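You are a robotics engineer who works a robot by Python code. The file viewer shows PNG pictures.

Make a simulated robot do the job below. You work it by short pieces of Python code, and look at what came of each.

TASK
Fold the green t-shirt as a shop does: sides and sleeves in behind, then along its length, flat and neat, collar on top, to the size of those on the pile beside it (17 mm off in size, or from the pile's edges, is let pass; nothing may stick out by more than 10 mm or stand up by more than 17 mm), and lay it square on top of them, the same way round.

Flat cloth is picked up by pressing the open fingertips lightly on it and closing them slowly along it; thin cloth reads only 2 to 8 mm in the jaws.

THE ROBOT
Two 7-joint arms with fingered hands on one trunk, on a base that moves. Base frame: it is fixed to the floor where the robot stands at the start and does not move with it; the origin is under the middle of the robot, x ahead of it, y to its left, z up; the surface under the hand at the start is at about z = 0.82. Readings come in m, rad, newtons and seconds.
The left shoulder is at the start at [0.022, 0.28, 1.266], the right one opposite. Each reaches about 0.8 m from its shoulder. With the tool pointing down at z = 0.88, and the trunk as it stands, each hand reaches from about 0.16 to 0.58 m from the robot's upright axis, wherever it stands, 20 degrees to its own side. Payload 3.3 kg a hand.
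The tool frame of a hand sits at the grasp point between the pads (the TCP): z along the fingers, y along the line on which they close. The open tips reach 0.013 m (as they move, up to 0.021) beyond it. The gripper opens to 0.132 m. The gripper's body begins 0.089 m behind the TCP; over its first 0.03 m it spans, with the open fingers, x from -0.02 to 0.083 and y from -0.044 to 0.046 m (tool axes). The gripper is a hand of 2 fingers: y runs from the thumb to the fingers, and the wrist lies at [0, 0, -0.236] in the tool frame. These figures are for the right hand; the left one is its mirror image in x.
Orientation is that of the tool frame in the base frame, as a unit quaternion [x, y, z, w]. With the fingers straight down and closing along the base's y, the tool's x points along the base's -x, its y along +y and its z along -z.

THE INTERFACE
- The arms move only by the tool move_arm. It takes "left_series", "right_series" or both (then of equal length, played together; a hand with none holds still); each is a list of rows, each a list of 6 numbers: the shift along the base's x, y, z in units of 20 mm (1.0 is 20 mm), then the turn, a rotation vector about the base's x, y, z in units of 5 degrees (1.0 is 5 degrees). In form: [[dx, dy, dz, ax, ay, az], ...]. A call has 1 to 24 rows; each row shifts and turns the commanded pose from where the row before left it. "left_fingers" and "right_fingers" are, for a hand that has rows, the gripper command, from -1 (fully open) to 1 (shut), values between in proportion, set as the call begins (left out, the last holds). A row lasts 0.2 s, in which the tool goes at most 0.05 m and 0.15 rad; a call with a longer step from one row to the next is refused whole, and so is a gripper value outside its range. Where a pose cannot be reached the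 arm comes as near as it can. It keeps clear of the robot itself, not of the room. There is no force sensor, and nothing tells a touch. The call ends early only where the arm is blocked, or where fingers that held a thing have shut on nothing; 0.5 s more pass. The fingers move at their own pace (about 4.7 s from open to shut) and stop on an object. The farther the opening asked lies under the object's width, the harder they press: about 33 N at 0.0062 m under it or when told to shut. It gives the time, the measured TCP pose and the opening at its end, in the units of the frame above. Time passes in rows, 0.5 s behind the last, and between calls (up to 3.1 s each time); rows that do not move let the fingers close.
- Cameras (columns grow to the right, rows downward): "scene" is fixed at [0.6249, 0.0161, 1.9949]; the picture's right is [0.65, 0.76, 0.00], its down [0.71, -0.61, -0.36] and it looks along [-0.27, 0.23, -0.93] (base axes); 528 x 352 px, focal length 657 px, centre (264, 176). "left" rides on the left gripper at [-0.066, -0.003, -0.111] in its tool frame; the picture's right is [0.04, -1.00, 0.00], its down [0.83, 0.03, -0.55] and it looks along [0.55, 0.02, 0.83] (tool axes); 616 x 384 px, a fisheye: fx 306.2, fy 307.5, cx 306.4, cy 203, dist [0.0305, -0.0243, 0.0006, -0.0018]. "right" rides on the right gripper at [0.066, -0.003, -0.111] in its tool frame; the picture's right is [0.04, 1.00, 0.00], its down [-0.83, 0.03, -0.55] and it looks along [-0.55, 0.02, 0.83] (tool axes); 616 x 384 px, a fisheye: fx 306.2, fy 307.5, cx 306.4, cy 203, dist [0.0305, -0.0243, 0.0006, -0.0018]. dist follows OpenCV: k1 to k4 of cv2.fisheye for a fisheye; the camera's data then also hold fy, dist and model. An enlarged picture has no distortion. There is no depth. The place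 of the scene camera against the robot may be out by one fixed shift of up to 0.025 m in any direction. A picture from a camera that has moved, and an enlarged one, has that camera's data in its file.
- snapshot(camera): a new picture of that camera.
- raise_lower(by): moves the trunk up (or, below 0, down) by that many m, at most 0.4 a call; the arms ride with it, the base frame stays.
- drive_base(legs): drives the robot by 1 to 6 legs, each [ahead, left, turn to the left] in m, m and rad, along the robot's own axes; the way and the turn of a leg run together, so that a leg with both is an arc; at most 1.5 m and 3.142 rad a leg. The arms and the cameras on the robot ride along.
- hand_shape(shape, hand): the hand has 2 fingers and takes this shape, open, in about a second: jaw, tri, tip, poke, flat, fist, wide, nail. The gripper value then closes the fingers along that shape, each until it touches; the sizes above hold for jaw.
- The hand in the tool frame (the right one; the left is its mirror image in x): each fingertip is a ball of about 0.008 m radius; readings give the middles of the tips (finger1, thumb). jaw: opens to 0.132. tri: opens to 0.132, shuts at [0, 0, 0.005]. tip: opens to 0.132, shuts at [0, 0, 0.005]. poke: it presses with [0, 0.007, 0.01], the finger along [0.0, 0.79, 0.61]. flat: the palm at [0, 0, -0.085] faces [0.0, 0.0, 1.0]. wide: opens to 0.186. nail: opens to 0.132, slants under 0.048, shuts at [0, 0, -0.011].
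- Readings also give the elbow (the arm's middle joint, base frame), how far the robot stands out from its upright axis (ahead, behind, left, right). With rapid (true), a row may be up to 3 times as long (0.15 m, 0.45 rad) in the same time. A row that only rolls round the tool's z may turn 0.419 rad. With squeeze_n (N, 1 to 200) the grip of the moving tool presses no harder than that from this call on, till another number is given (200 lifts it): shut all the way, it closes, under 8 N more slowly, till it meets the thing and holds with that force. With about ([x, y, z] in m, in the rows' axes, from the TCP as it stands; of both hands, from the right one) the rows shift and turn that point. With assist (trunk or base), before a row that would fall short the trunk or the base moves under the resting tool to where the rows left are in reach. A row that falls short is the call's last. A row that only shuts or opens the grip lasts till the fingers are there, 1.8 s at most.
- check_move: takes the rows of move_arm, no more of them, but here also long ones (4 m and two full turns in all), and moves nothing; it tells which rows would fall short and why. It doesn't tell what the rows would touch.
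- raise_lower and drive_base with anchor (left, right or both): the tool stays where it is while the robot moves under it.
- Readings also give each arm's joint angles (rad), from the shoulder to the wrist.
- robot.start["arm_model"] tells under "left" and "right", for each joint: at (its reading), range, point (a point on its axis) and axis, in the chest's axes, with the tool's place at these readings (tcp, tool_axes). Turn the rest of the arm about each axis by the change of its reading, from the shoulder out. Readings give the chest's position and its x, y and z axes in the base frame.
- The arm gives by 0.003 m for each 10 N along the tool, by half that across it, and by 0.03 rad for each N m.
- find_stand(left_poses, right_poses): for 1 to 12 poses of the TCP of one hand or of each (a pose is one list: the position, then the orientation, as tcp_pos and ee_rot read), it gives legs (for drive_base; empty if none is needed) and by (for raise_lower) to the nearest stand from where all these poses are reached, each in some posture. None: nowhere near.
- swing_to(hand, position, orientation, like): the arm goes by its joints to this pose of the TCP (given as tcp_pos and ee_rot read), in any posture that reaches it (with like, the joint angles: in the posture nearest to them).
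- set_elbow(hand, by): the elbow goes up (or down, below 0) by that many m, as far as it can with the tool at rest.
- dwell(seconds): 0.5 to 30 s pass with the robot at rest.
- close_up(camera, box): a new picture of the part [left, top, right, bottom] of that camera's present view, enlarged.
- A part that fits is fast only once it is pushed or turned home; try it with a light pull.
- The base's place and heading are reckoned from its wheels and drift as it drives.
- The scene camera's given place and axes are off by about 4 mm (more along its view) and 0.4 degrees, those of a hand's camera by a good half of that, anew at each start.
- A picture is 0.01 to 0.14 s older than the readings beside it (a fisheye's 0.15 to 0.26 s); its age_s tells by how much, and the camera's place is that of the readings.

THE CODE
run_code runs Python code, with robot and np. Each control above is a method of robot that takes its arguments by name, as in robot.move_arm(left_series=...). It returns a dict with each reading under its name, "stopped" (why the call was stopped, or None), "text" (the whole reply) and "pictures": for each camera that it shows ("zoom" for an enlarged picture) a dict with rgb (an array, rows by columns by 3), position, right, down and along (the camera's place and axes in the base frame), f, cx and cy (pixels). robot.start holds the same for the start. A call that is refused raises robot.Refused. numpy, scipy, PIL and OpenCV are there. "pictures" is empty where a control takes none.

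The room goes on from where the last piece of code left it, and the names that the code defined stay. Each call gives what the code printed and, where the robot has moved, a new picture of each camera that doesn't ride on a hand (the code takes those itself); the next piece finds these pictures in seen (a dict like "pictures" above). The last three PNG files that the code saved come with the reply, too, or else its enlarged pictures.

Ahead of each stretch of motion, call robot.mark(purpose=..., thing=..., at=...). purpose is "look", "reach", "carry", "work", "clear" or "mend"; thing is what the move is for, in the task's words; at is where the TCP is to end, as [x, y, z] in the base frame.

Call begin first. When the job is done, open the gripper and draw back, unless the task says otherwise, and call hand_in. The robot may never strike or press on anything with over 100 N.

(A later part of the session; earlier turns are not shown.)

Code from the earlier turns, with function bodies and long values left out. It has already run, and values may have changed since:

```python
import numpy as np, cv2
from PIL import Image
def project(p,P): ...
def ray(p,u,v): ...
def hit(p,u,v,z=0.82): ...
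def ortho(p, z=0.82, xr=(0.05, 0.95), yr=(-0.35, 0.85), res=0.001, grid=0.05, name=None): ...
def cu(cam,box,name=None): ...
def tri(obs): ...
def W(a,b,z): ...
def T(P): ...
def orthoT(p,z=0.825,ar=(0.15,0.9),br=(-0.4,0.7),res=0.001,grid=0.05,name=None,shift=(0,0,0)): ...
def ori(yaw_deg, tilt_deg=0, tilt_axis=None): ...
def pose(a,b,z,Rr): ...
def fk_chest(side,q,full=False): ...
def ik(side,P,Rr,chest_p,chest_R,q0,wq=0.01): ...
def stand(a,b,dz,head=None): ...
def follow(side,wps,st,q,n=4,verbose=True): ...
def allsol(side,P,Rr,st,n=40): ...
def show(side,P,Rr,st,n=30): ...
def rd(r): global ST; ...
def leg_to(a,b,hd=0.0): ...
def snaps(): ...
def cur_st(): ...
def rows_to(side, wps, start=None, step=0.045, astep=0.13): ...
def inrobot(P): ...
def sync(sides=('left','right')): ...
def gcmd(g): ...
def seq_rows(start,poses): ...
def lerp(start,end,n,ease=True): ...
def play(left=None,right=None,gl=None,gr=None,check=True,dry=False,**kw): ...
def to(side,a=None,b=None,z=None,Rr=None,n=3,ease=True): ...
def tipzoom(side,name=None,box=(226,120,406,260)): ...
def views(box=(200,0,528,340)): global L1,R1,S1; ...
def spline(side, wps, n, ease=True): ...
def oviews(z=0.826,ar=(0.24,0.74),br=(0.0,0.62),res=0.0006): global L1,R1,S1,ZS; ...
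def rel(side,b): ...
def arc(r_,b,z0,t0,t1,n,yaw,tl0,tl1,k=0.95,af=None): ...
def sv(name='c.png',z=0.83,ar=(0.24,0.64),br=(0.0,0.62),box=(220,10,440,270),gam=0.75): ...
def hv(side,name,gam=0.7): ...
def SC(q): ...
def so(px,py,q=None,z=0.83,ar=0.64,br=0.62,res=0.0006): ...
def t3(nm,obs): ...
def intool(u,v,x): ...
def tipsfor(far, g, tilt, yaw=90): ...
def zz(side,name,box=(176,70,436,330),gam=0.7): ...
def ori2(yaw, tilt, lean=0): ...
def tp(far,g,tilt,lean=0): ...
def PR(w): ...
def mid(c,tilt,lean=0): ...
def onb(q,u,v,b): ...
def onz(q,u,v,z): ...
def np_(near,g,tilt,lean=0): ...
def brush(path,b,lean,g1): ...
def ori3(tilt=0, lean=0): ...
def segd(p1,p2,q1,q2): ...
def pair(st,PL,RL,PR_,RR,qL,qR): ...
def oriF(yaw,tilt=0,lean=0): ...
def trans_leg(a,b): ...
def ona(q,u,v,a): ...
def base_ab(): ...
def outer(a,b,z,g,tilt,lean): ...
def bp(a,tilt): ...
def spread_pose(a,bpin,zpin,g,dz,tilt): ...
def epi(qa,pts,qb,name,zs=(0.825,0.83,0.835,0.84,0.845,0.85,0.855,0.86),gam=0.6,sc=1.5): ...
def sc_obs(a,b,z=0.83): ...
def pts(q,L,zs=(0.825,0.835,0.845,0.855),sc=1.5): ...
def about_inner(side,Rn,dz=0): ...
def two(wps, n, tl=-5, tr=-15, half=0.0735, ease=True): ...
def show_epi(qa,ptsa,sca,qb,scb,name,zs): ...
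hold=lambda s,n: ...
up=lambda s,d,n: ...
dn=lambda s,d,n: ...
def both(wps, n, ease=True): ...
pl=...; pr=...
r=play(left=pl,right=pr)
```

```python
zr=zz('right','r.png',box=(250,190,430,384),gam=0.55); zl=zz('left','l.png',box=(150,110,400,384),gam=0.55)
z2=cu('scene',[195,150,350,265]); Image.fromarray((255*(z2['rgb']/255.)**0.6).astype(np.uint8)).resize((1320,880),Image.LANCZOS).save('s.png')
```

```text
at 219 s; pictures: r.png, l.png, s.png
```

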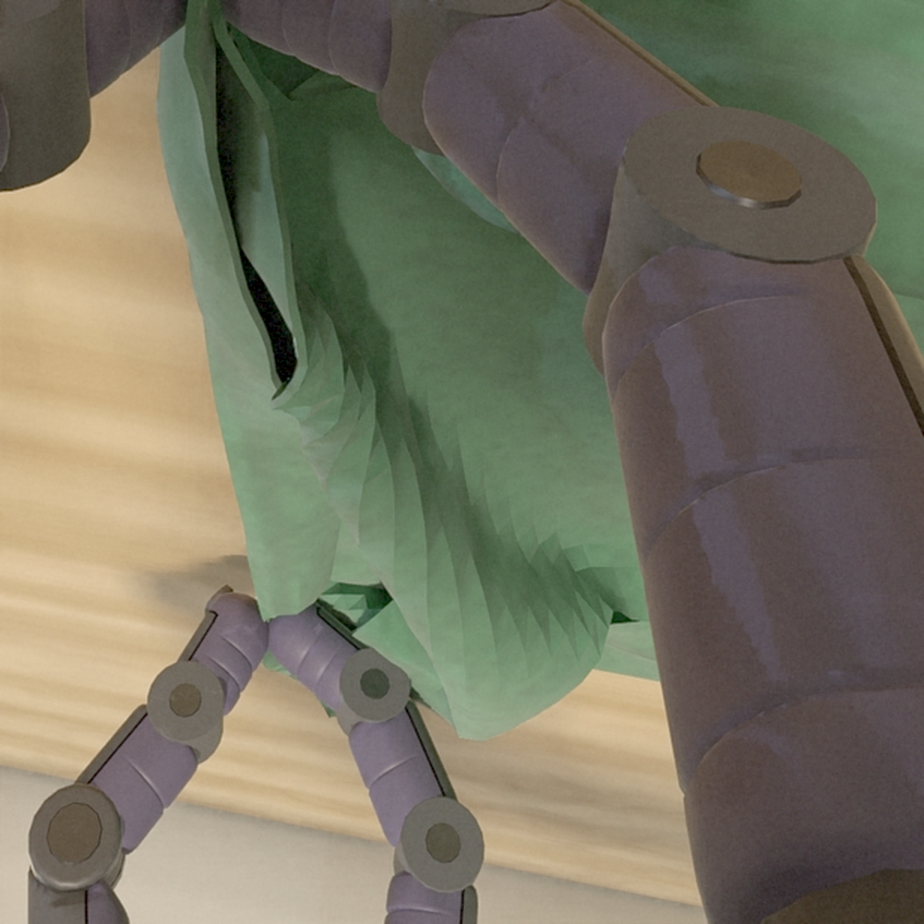

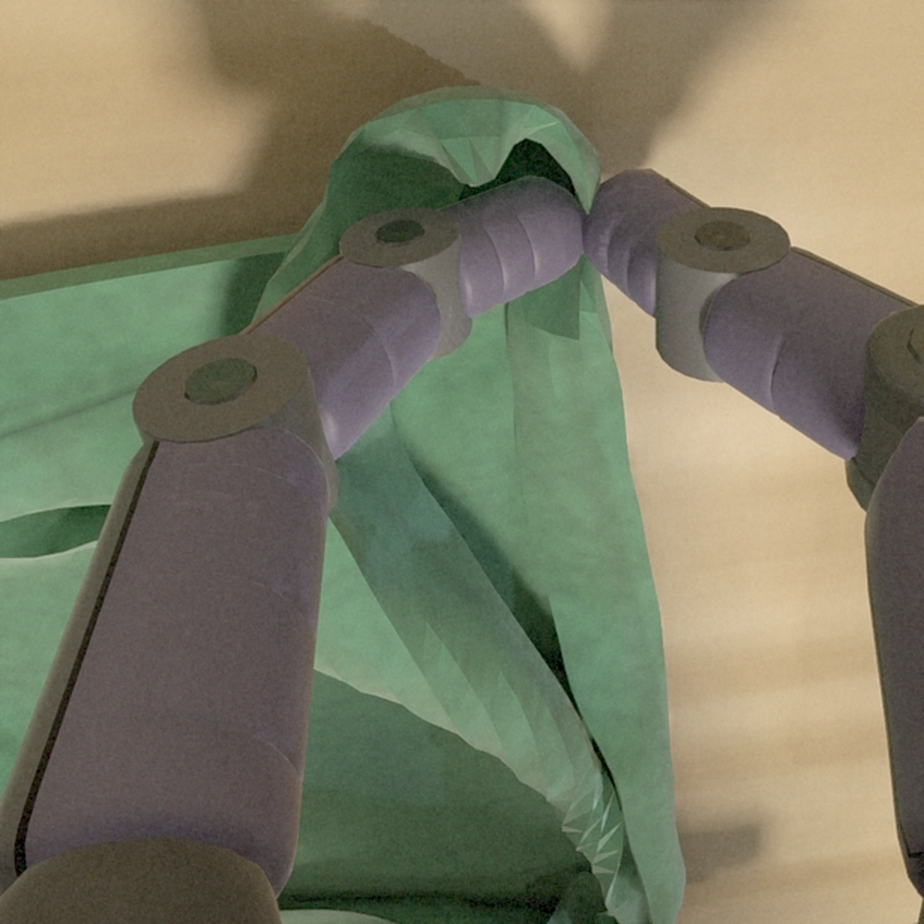

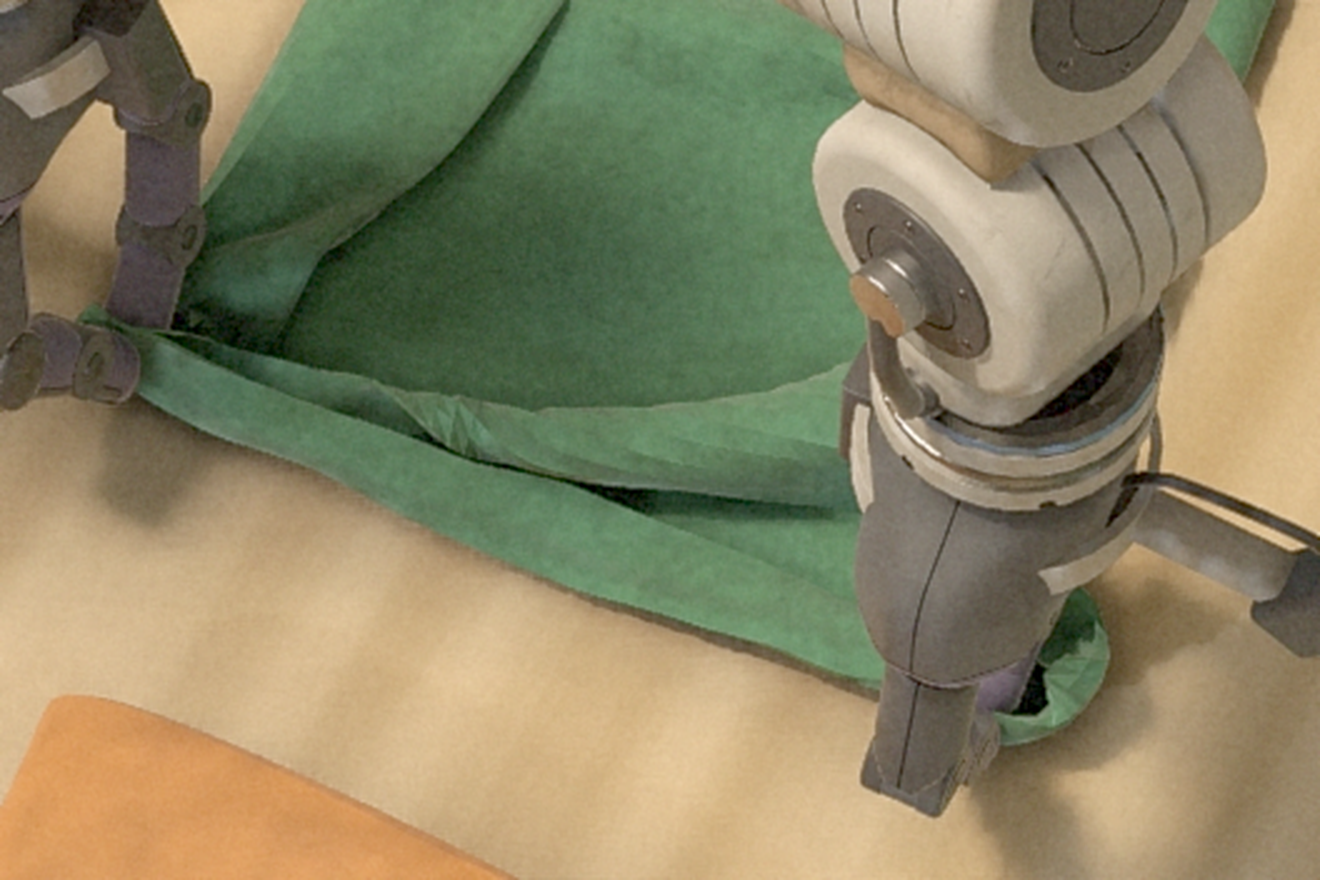

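```python
robot.mark(purpose='clear',thing='green t-shirt (let go of the hem)',at=W(0.50,0.13,0.95).tolist())
pl,pr=both([(0.513,0.289,0.090,0.843,-12,-5,-15,0.004),(0.513,0.289,0.080,0.846,-15,-5,-15,0.004)],6,ease=False)
r=play(left=pl,right=pr,gl=0.032,gr=0.032)
if r:
    pl,pr=both([(0.513,0.289,0.076,0.885,-17,-5,-15,0.004),(0.53,0.30,0.11,0.95,-15,-5,-15,0.004)],8)
    r=play(left=pl,right=pr)
    ql=hv('left','l.png'); qr=hv('right','r.png'); qs=sv('c.png',z=0.83,ar=(0.24,0.60),br=(0.0,0.62))
```

```text
left abz [0.5125 0.0843 0.846 ] gap 0.0322 z-> [ 0.09 -0.26 -0.96] y-> [-0.    0.97 -0.26] q [ 1.64  0.04 -2.17  0.91 -0.89  0.22 -1.17] elbow [0.47 0.36 1.21]
right abz [0.2888 0.0806 0.8458] gap 0.0317 z-> [ 0.26 -0.25 -0.93] y-> [ 0.    0.97 -0.26] q [ 1.65 -0.04 -1.98  1.55 -1.1  -0.3   0.6 ] elbow [0.05 0.06 1.22]
base [0.0667 0.46  ] head -53.87 chest [0.072 0.451 1.211] t 220.5
  left meas-cmd [-0.0005  0.0003  0.    ] tips [[0.5134, 0.1066, 0.8343], [0.5128, 0.0589, 0.8486]] tool [[-0.0004, 0.0245, 0.0056], [0.0001, -0.0252, 0.004]]
  right meas-cmd [-0.0002  0.0006 -0.0002] tips [[0.2908, 0.1043, 0.834], [0.2902, 0.0556, 0.8478]] tool [[-0.0004, 0.0259, 0.0057], [-0.0003, -0.0247, 0.0047]]
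left abz [0.53   0.1155 0.95  ] gap 0.0322 z-> [ 0.08 -0.26 -0.96] y-> [-0.    0.96 -0.27] q [ 1.9   0.23 -2.06  1.22 -1.04  0.23 -1.13] elbow [0.5  0.4  1.28]
right abz [0.3    0.1106 0.9499] gap 0.0305 z-> [ 0.26 -0.25 -0.93] y-> [-0.    0.97 -0.26] q [ 1.93 -0.1  -1.87  1.66 -1.22 -0.07  0.78] elbow [0.06 0.09 1.3 ]
base [0.0667 0.46  ] head -53.87 chest [0.072 0.452 1.211] t 222.8
  left meas-cmd [-0.      0.0015  0.    ] tips [[0.5308, 0.1377, 0.9382], [0.5303, 0.0902, 0.9528]] tool [[-0.0004, 0.0245, 0.0056], [0.0001, -0.0252, 0.004]]
  right meas-cmd [ 0.      0.0006 -0.0001] tips [[0.3016, 0.1332, 0.9375], [0.3015, 0.0856, 0.952]] tool [[0.0001, 0.025, 0.0063], [-0.0003, -0.0247, 0.0047]]
at 223 s; pictures: scene, l.png, r.png, c.png
```

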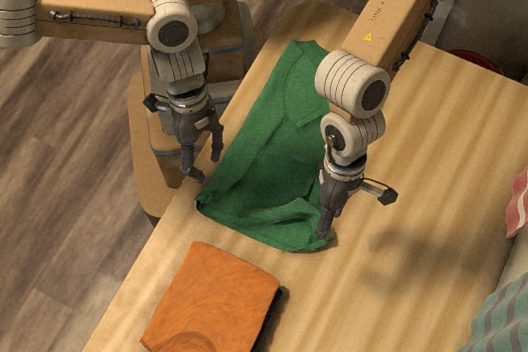

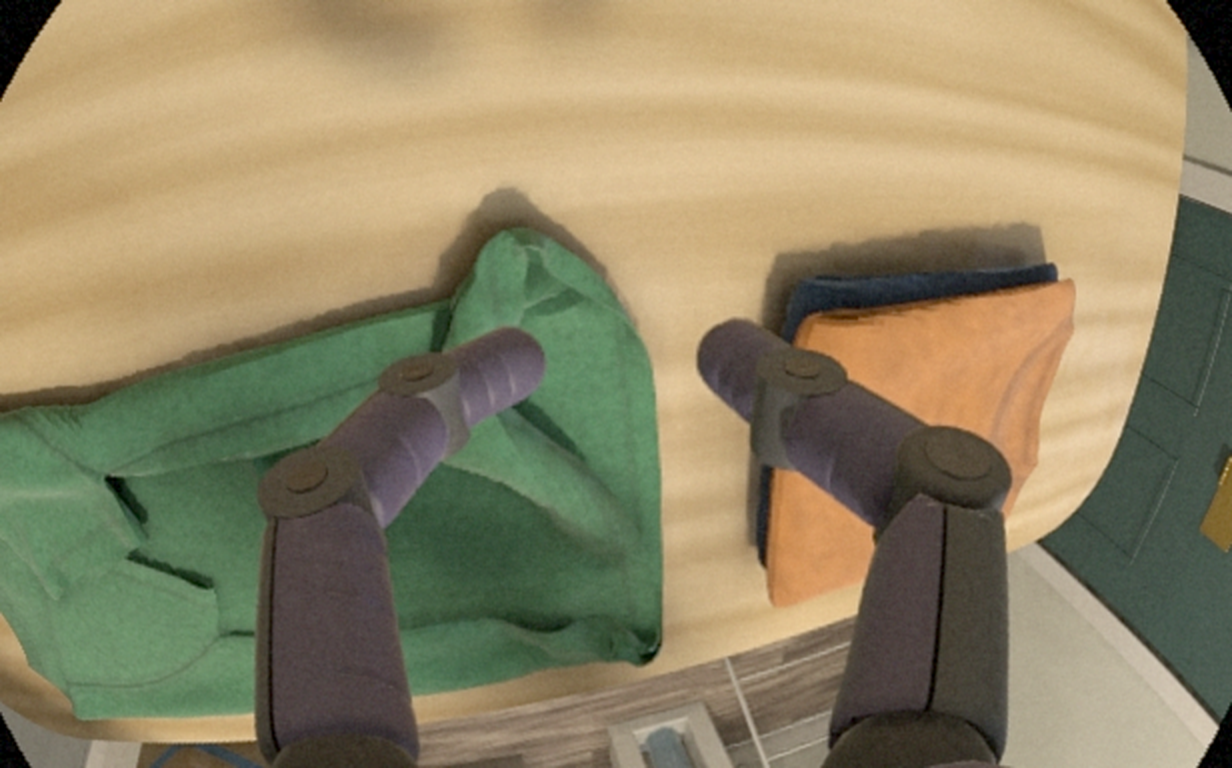

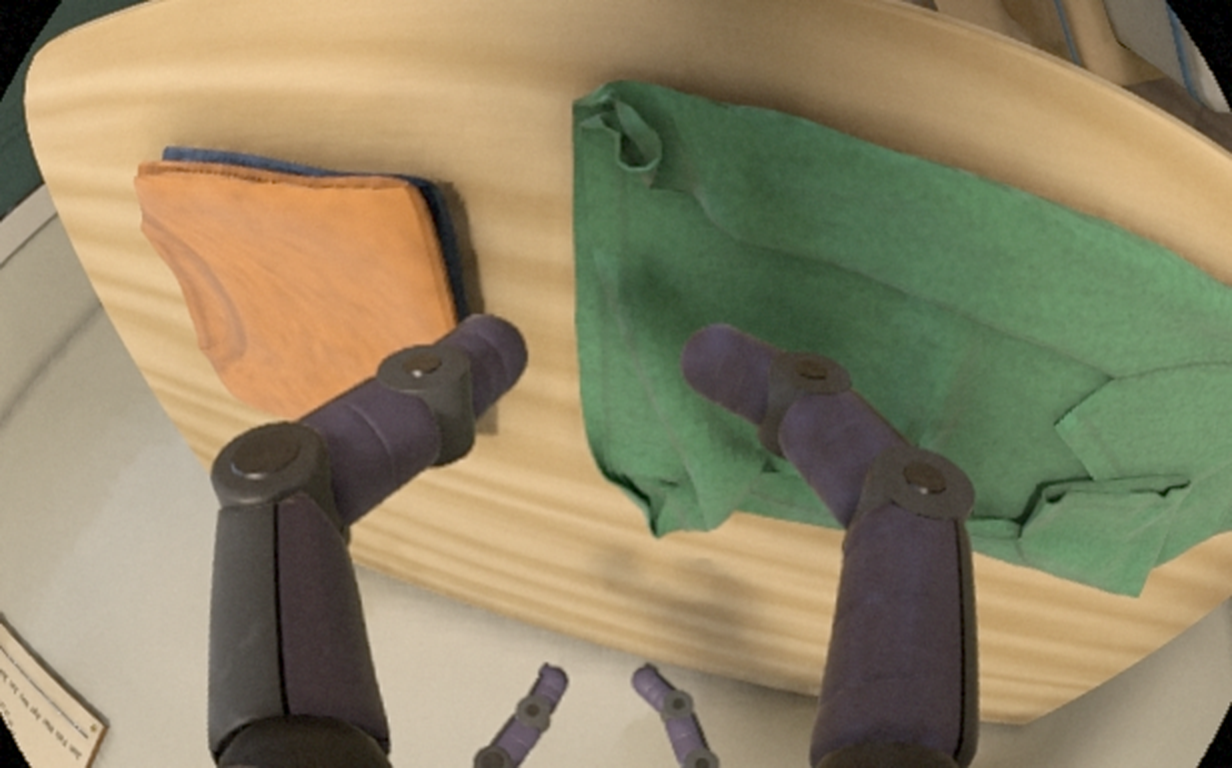

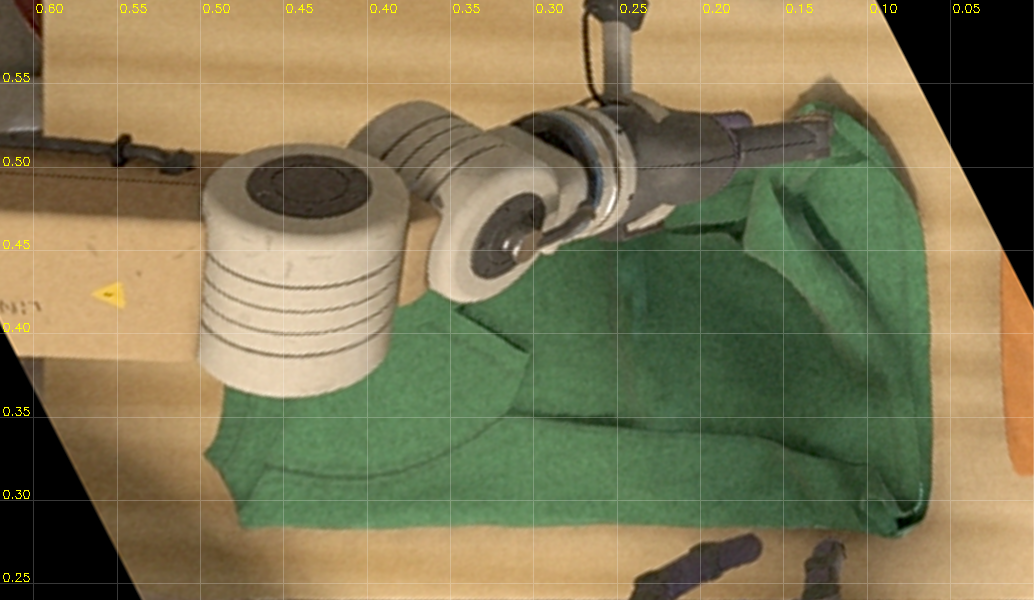

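```python
zl=zz('left','l.png',box=(200,100,350,250),gam=0.55); zr=zz('right','r.png',box=(270,25,380,135),gam=0.55)
z2=cu('scene',[240,170,360,260]); Image.fromarray((255*(z2['rgb']/255.)**0.6).astype(np.uint8)).resize((1320,880),Image.LANCZOS).save('s.png')
```

```text
at 223 s; pictures: l.png, r.png, s.png
```

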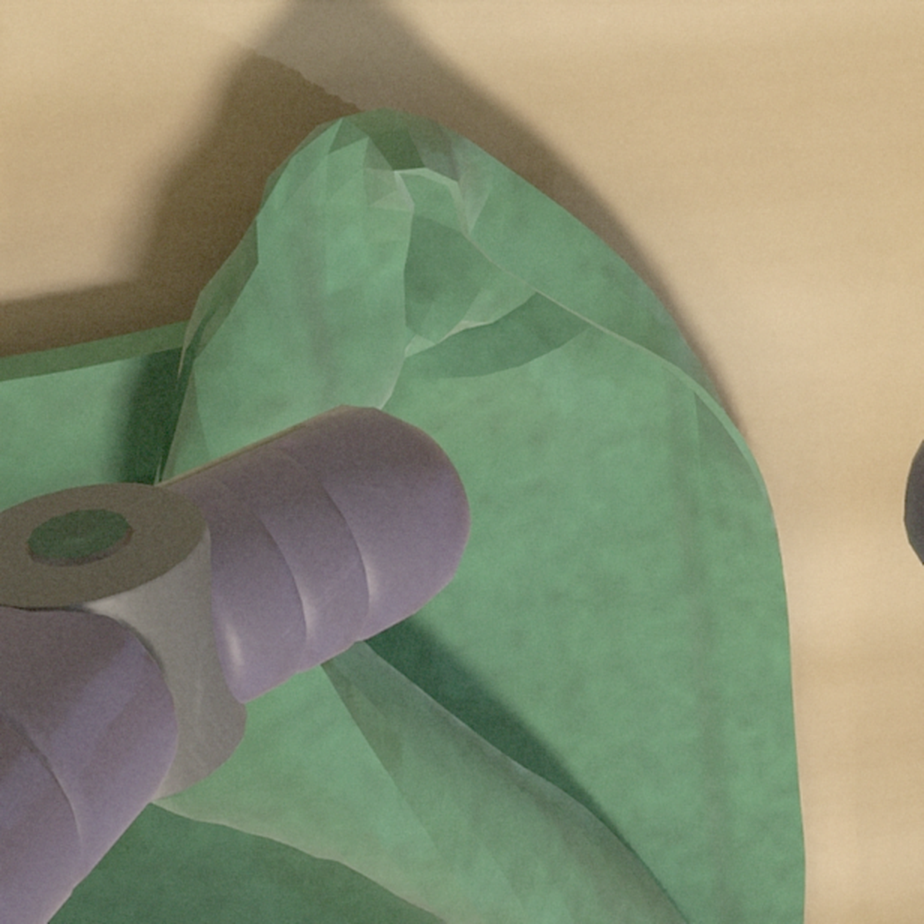

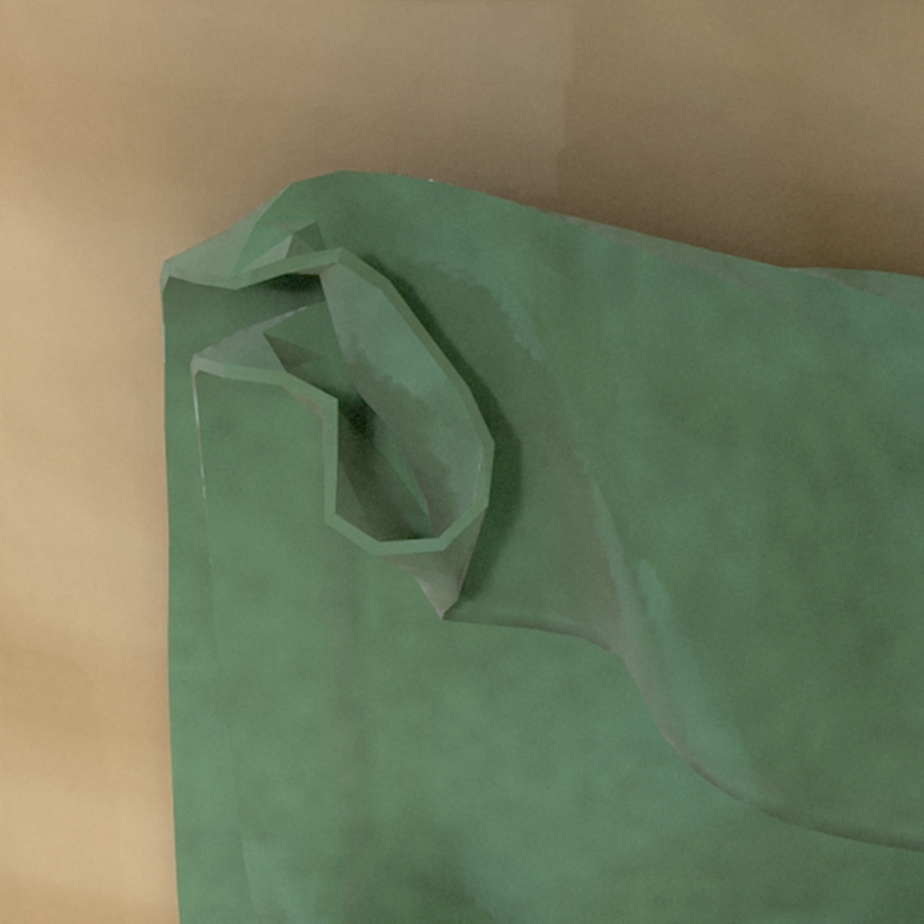

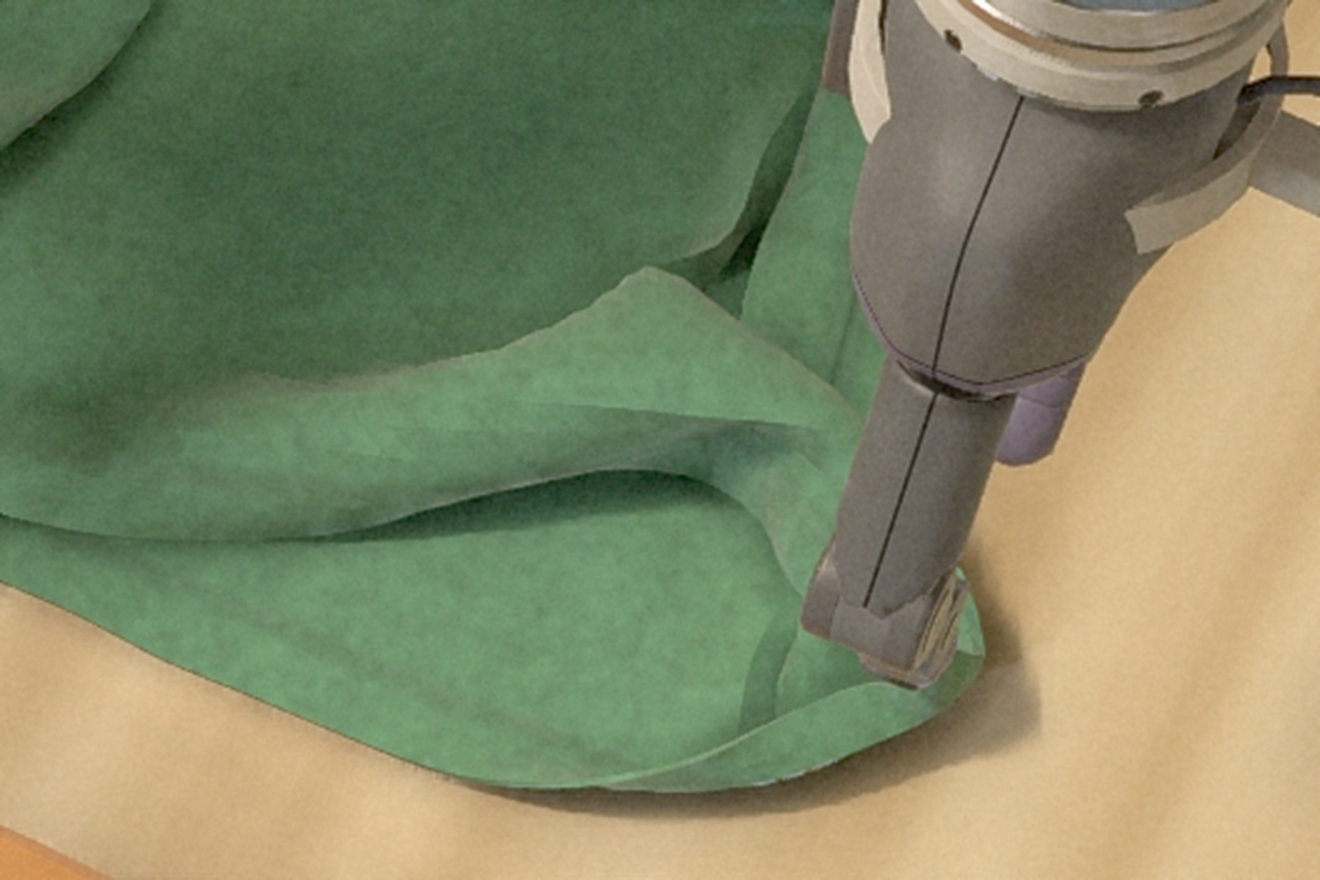

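```python
zr2=zz('right','r.png',box=(285,200,395,290),gam=0.55); zr3=zz('right','r2.png',box=(480,140,616,310),gam=0.55); zl3=zz('left','l.png',box=(0,180,150,370),gam=0.55)
```

```text
at 223 s; pictures: r.png, r2.png, l.png
```

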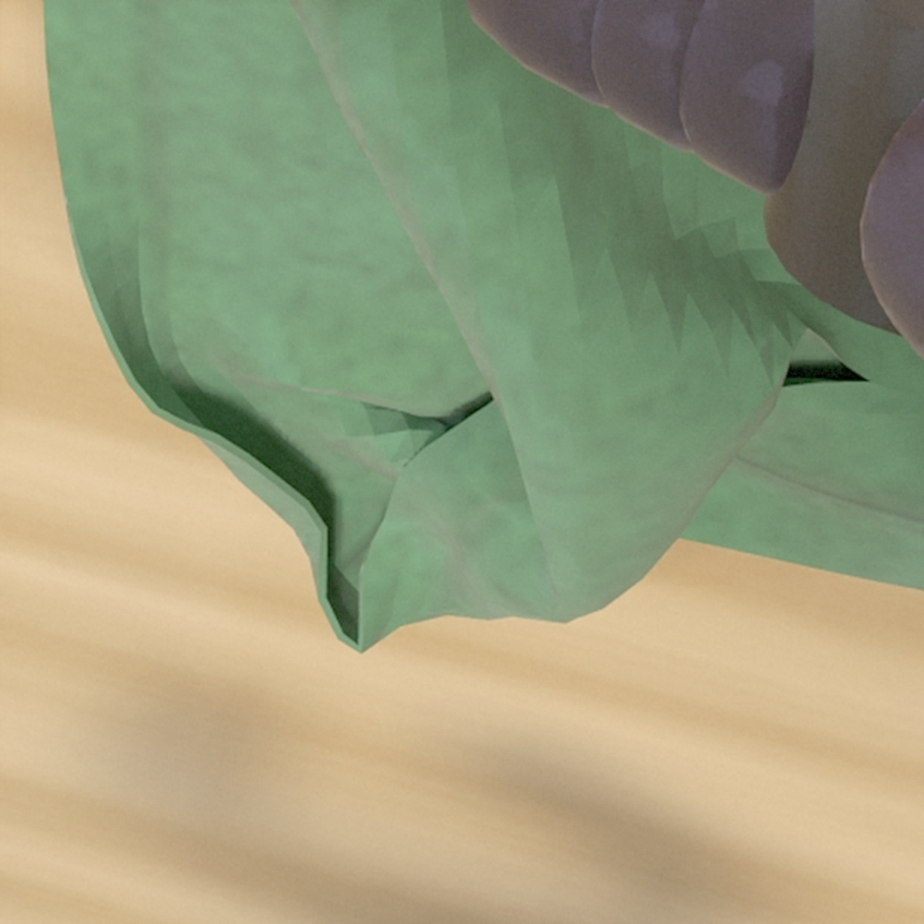

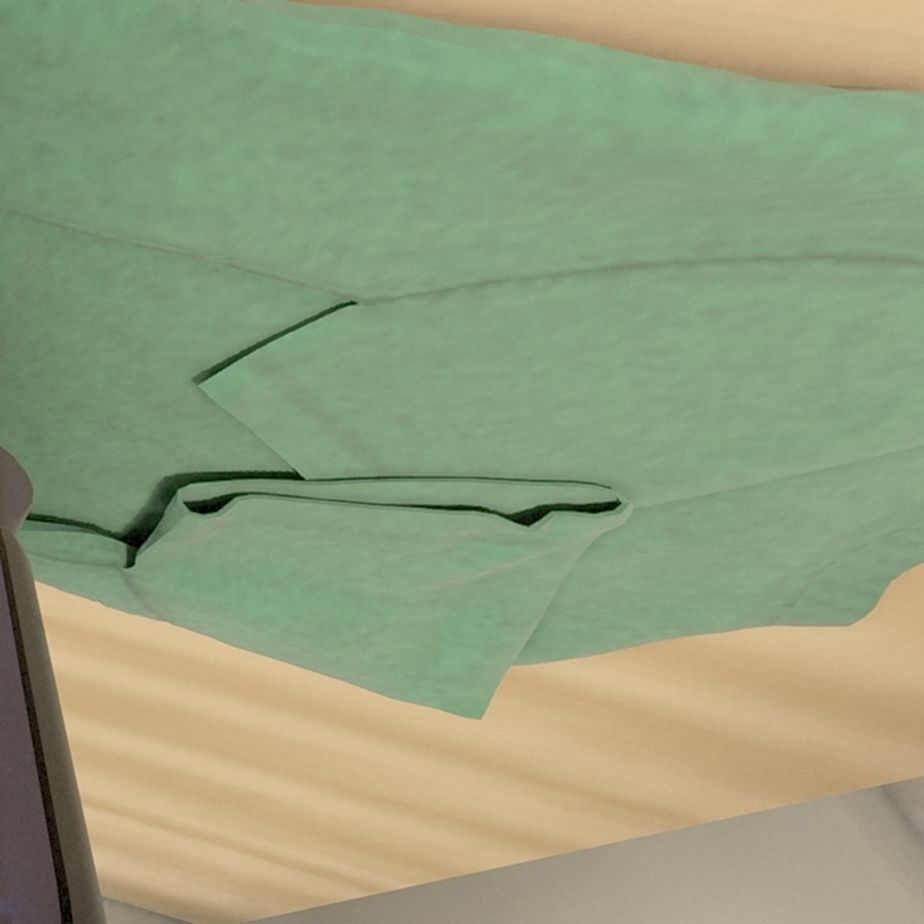

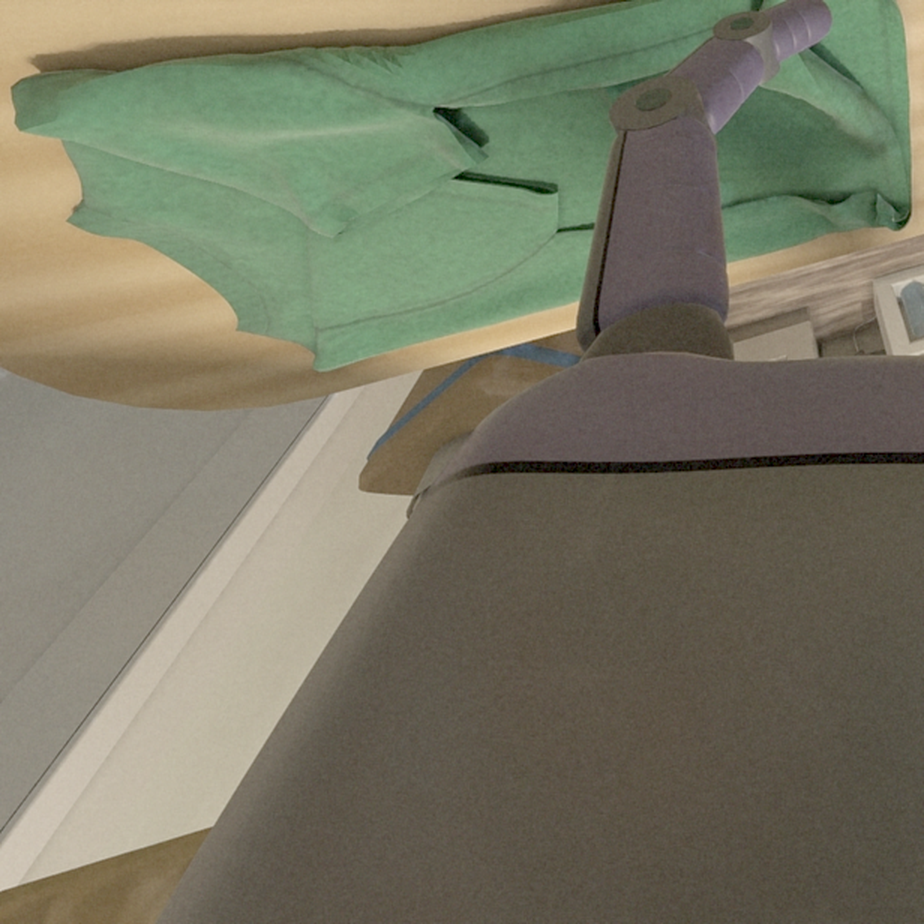

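```python
t3('far peak',[(zl,400/1.5,172/1.5),(zr2,360/1.5,650/1.5)])
t3('far peak b',[(zl,380/1.5,112/1.5),(zr2,360/1.5,650/1.5)])
t3('rim1',[(zl,470/1.5,235/1.5),(zr2,325/1.5,530/1.5)])
t3('rim2',[(zl,690/1.5,385/1.5),(zr2,155/1.5,408/1.5)])
t3('cuff top',[(zl3,335/1.5,235/1.5),(zr3,630/1.5,508/1.5)])
t3('cuff low',[(zl3,487/1.5,157/1.5),(zr3,183/1.5,490/1.5)])
t3('armpit far',[(zl3,435/1.5,108/1.5),(zr3,128/1.5,566/1.5)])
t3('shoulder far',[(zl3,14/1.5,88/1.5),(zr3,482/1.5,718/1.5)])
t3('near cuff low',[(zl3,557/1.5,192/1.5),(zr3,198/1.5,382/1.5)])
t3('near armpit',[(zl3,557/1.5,232/1.5),(zr3,357/1.5,303/1.5)])
t3('far tip',[(zl3,66/1.5,220/1.5),(zr3,858/1.5,624/1.5)])
pts(zl3,[('near tip',238,330),('near shoulder',320,368)],zs=(0.822,0.826,0.83))
pts(zr,[('corner front',163,270),('corner back',195,362),('loop',490,445),('loop2',380,548),('loop3',330,405),('seam',445,615),('seam2',625,655),('seam3',760,810),('edge',430,180),('edge2',800,268),('hem',172,700)],zs=(0.825,0.835,0.845,0.855))
epi(zl,[(400,172),(380,112),(405,350),(160,480),(400,625),(150,800)],zr2,'r.png',zs=(0.825,0.83,0.835,0.84,0.845,0.85,0.855,0.86,0.865,0.87),gam=0.55)
```

```text
far peak [0.5352 0.1214 0.8513] [0.0004 0.0004]
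far peak b [0.5416 0.1219 0.8476] [0.0003 0.0003]
rim1 [0.5235 0.1122 0.8398] [0.0005 0.0005]
rim2 [0.5002 0.0848 0.8419] [0.0011 0.0011]
cuff top [0.3935 0.4082 0.8355] [0.0012 0.0012]
cuff low [0.4274 0.3196 0.8352] [0.0006 0.0006]
armpit far [0.4662 0.3246 0.8398] [0.0012 0.0012]
shoulder far [0.5029 0.459  0.837 ] [0.005 0.005]
near cuff low [0.3874 0.3005 0.8297] [0.0002 0.0002]
near armpit [0.3516 0.3146 0.8282] [0.0008 0.0008]
far tip [0.4288 0.5031 0.8252] [0.001 0.001]
near tip [[0.324, 0.502], [0.328, 0.496], [0.333, 0.49]]
near shoulder [[0.27, 0.491], [0.275, 0.486], [0.28, 0.48]]
corner front [[0.291, 0.06], [0.287, 0.064], [0.283, 0.067], [0.279, 0.07]]
corner back [[0.3, 0.064], [0.295, 0.067], [0.291, 0.07], [0.286, 0.073]]
loop [[0.303, 0.095], [0.298, 0.097], [0.294, 0.099], [0.289, 0.1]]
loop2 [[0.316, 0.084], [0.31, 0.087], [0.305, 0.089], [0.3, 0.091]]
loop3 [[0.302, 0.078], [0.297, 0.081], [0.293, 0.083], [0.288, 0.086]]
seam [[0.322, 0.092], [0.316, 0.094], [0.311, 0.096], [0.306, 0.098]]
seam2 [[0.323, 0.112], [0.317, 0.113], [0.312, 0.114], [0.306, 0.115]]
seam3 [[0.338, 0.13], [0.332, 0.13], [0.326, 0.13], [0.32, 0.13]]
edge [[0.279, 0.087], [0.276, 0.089], [0.272, 0.091], [0.269, 0.093]]
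edge2 [[0.282, 0.122], [0.279, 0.123], [0.275, 0.123], [0.272, 0.124]]
hem [[0.338, 0.061], [0.332, 0.064], [0.326, 0.068], [0.32, 0.071]]
0 [(0.825, [0.529, 0.118]), (0.835, [0.531, 0.119]), (0.845, [0.534, 0.12]), (0.855, [0.536, 0.121]), (0.865, [0.538, 0.123])]
1 [(0.825, [0.537, 0.12]), (0.835, [0.539, 0.121]), (0.845, [0.541, 0.122]), (0.855, [0.543, 0.123]), (0.865, [0.545, 0.124])]
2 [(0.825, [0.504, 0.12]), (0.835, [0.508, 0.121]), (0.845, [0.511, 0.122]), (0.855, [0.515, 0.123]), (0.865, [0.518, 0.124])]
3 [(0.825, [0.49, 0.156]), (0.835, [0.494, 0.156]), (0.845, [0.498, 0.155]), (0.855, [0.502, 0.155]), (0.865, [0.506, 0.154])]
4 [(0.825, [0.462, 0.126]), (0.835, [0.467, 0.126]), (0.845, [0.472, 0.127]), (0.855, [0.477, 0.128]), (0.865, [0.482, 0.129])]
5 [(0.825, [0.439, 0.166]), (0.835, [0.445, 0.165]), (0.845, [0.451, 0.164]), (0.855, [0.457, 0.163]), (0.865, [0.463, 0.163])]
at 223 s; pictures: r.png
```

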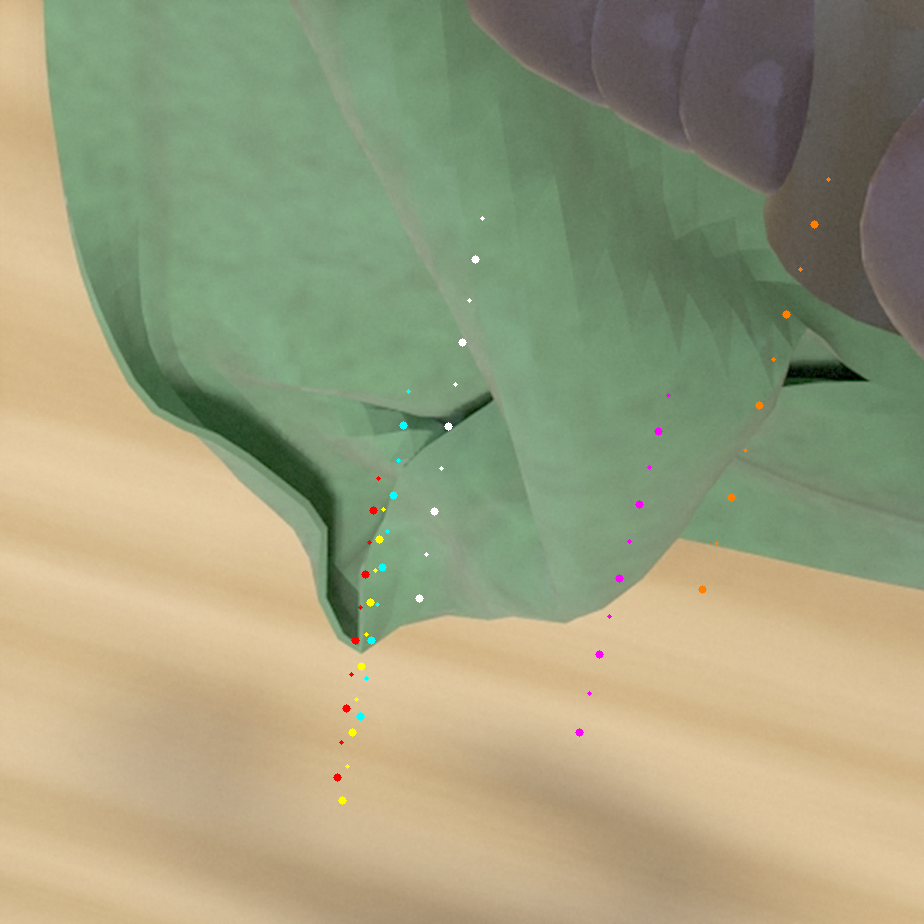

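```python
zl4=zz('left','l.png',box=(290,295,345,345),gam=0.5)
epi(zr,[(163,270),(195,362),(340,255),(490,445),(380,548),(445,545),(330,405),(445,615)][:6],zl4,'l.png',zs=(0.83,0.835,0.84,0.845,0.85,0.855,0.86),gam=0.5)
```

```text
0 [(0.83, [0.289, 0.062]), (0.84, [0.285, 0.065]), (0.85, [0.281, 0.069]), (0.86, [0.277, 0.072])]
1 [(0.83, [0.297, 0.065]), (0.84, [0.293, 0.069]), (0.85, [0.288, 0.072]), (0.86, [0.284, 0.075])]
2 [(0.83, [0.285, 0.08]), (0.84, [0.281, 0.082]), (0.85, [0.278, 0.085]), (0.86, [0.274, 0.087])]
3 [(0.83, [0.301, 0.096]), (0.84, [0.296, 0.098]), (0.85, [0.292, 0.099]), (0.86, [0.287, 0.101])]
4 [(0.83, [0.313, 0.086]), (0.84, [0.308, 0.088]), (0.85, [0.303, 0.09]), (0.86, [0.298, 0.092])]
5 [(0.83, [0.312, 0.092]), (0.84, [0.307, 0.094]), (0.85, [0.301, 0.096]), (0.86, [0.296, 0.098])]
at 223 s; pictures: l.png
```

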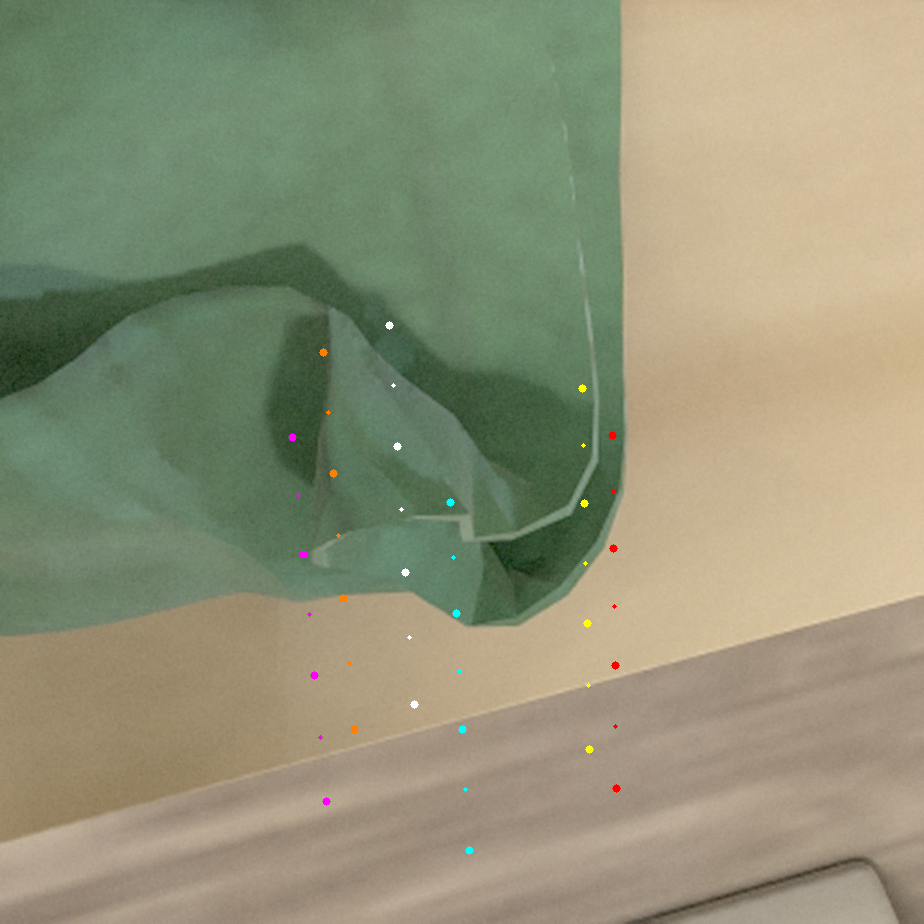

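```python
Rr=oriF(0,-10,-3)
robot.mark(purpose='mend',thing='green t-shirt (near hem flap corner)',at=W(0.303,0.0915,0.841).tolist())
pr=spline('right',[(0.302,0.094,0.885,oriF(0,-11,-5)),(0.3025,0.0915,0.841,Rr)],8)
r=play(right=pr)
if r:
    zz('right','r0.png',box=(220,100,400,250),gam=0.55)
    r=play(right=hold('right',7),gr=0.0)
    zr=zz('right','r.png',box=(220,100,400,250),gam=0.55); zl4=zz('left','l.png',box=(270,275,370,365),gam=0.5)
```

```text
left abz [0.5298 0.1153 0.9499] gap 0.0322 z-> [ 0.09 -0.26 -0.96] y-> [-0.    0.96 -0.26] q [ 1.9   0.22 -2.06  1.22 -1.04  0.23 -1.13] elbow [0.5  0.4  1.28]
right abz [0.3022 0.0924 0.841 ] gap 0.0305 z-> [ 0.18 -0.05 -0.98] y-> [ 0.    1.   -0.05] q [ 1.65 -0.08 -2.    1.3  -1.03  0.04  0.47] elbow [0.06 0.07 1.22]
base [0.0667 0.46  ] head -53.87 chest [0.072 0.451 1.211] t 224.7
  right meas-cmd [-0.0003  0.0009  0.    ] tips [[0.3037, 0.1159, 0.8359], [0.3033, 0.0675, 0.8377]] tool [[-0.0008, 0.0237, 0.004], [-0.0003, -0.0247, 0.0047]]
left abz [0.5298 0.1154 0.9498] gap 0.0322 z-> [ 0.09 -0.26 -0.96] y-> [-0.    0.96 -0.26] q [ 1.9   0.22 -2.06  1.22 -1.04  0.23 -1.13] elbow [0.5  0.4  1.28]
right abz [0.3025 0.0921 0.8411] gap 0.0 z-> [ 0.18 -0.05 -0.98] y-> [ 0.    1.   -0.05] q [ 1.65 -0.08 -2.    1.3  -1.03  0.04  0.47] elbow [0.06 0.07 1.22]
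base [0.0667 0.46  ] head -53.87 chest [0.072 0.451 1.211] t 227.7
  right meas-cmd [-0.      0.0006  0.0001] tips [[0.3034, 0.1019, 0.8349], [0.3037, 0.085, 0.8353]] tool [[0.0001, 0.0101, 0.0057], [-0.0001, -0.0068, 0.0063]]
at 228 s; pictures: scene, r0.png, r.png, l.png
```

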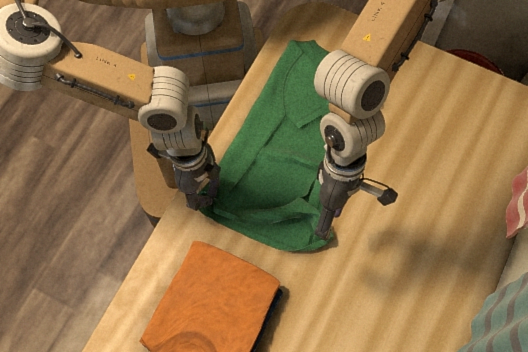

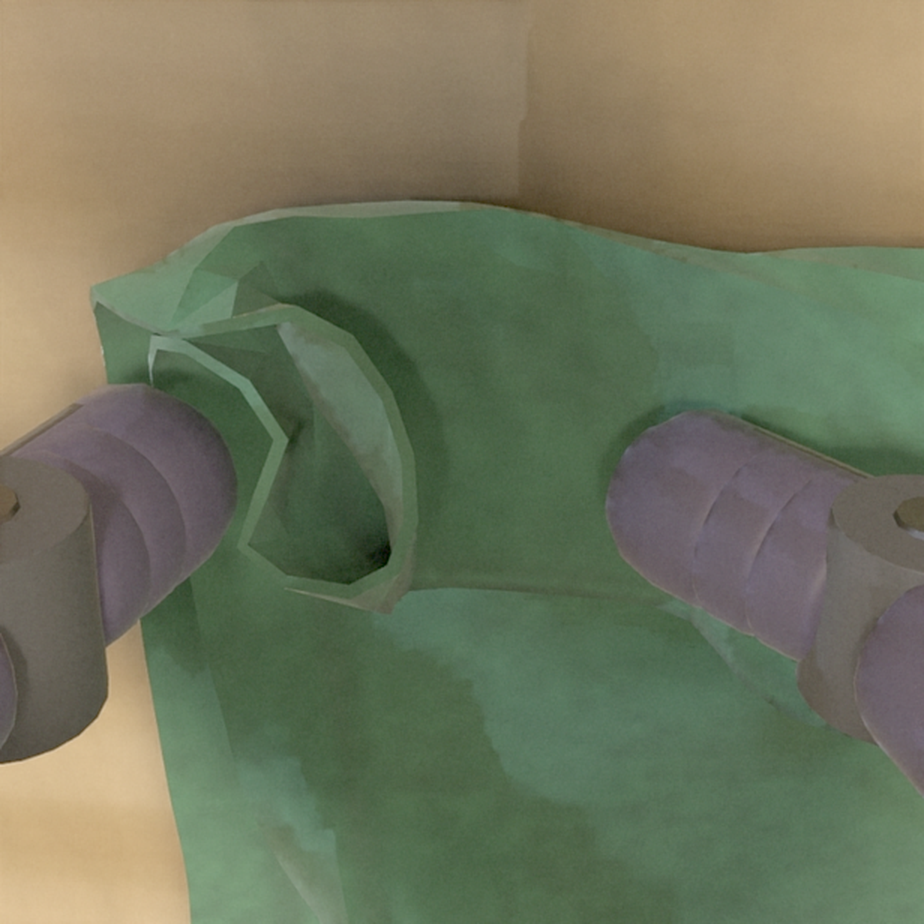

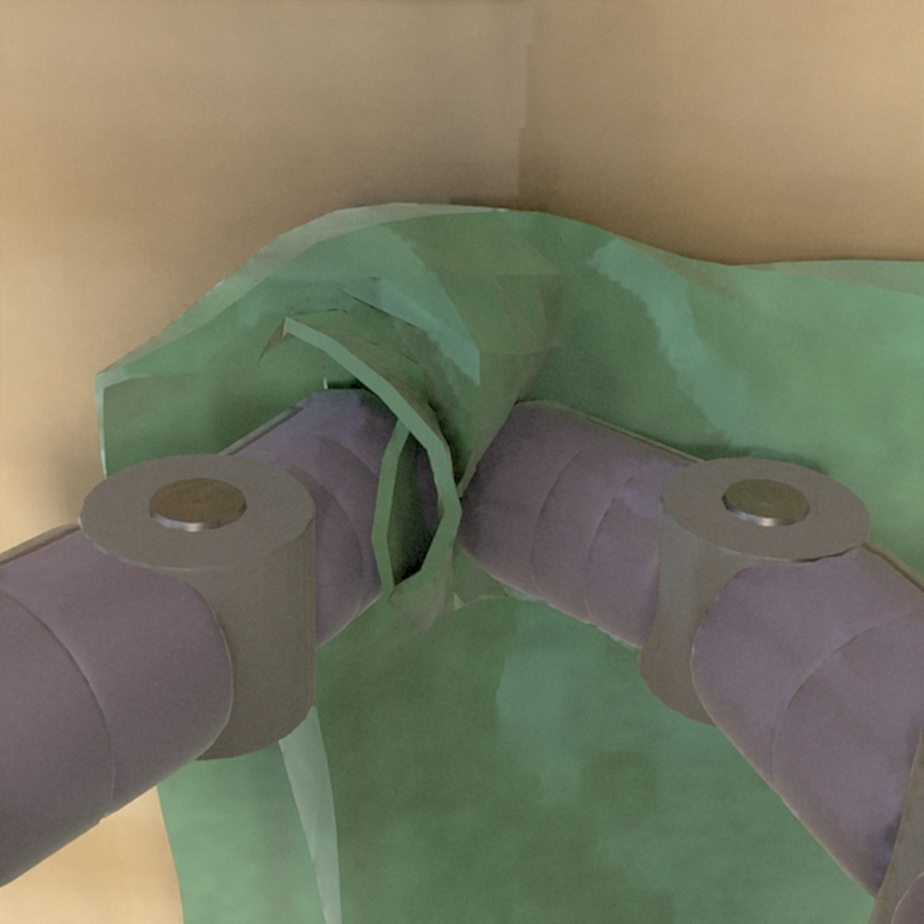

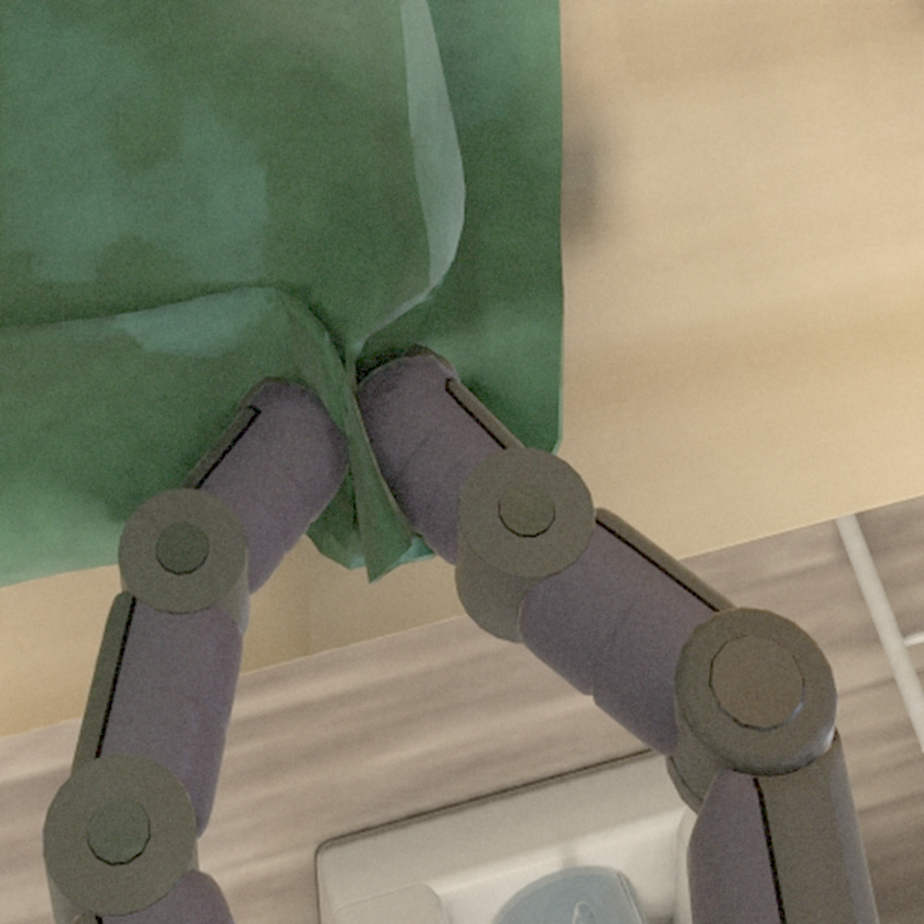

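```python
pr=spline('right',[(0.304,0.086,0.862,Rr),(0.318,0.078,0.885,Rr)],6)
r=play(right=pr)
zr=zz('right','r.png',box=(200,60,420,280),gam=0.55); zl4=zz('left','l.png',box=(260,255,380,384),gam=0.5)
```

```text
left abz [0.5299 0.1154 0.9497] gap 0.0322 z-> [ 0.09 -0.26 -0.96] y-> [-0.    0.96 -0.26] q [ 1.9   0.22 -2.06  1.22 -1.05  0.23 -1.13] elbow [0.5  0.4  1.28]
right abz [0.3187 0.079  0.8852] gap 0.0 z-> [ 0.18 -0.05 -0.98] y-> [ 0.    1.   -0.05] q [ 1.74 -0.11 -1.96  1.22 -1.09  0.15  0.42] elbow [0.07 0.08 1.24]
base [0.0667 0.46  ] head -53.87 chest [0.072 0.451 1.211] t 229.3
  right meas-cmd [0.0007 0.001  0.0002] tips [[0.3196, 0.0888, 0.879], [0.3199, 0.0719, 0.8794]] tool [[0.0001, 0.0101, 0.0057], [-0.0001, -0.0068, 0.0063]]
at 230 s; pictures: scene, r.png, l.png
```

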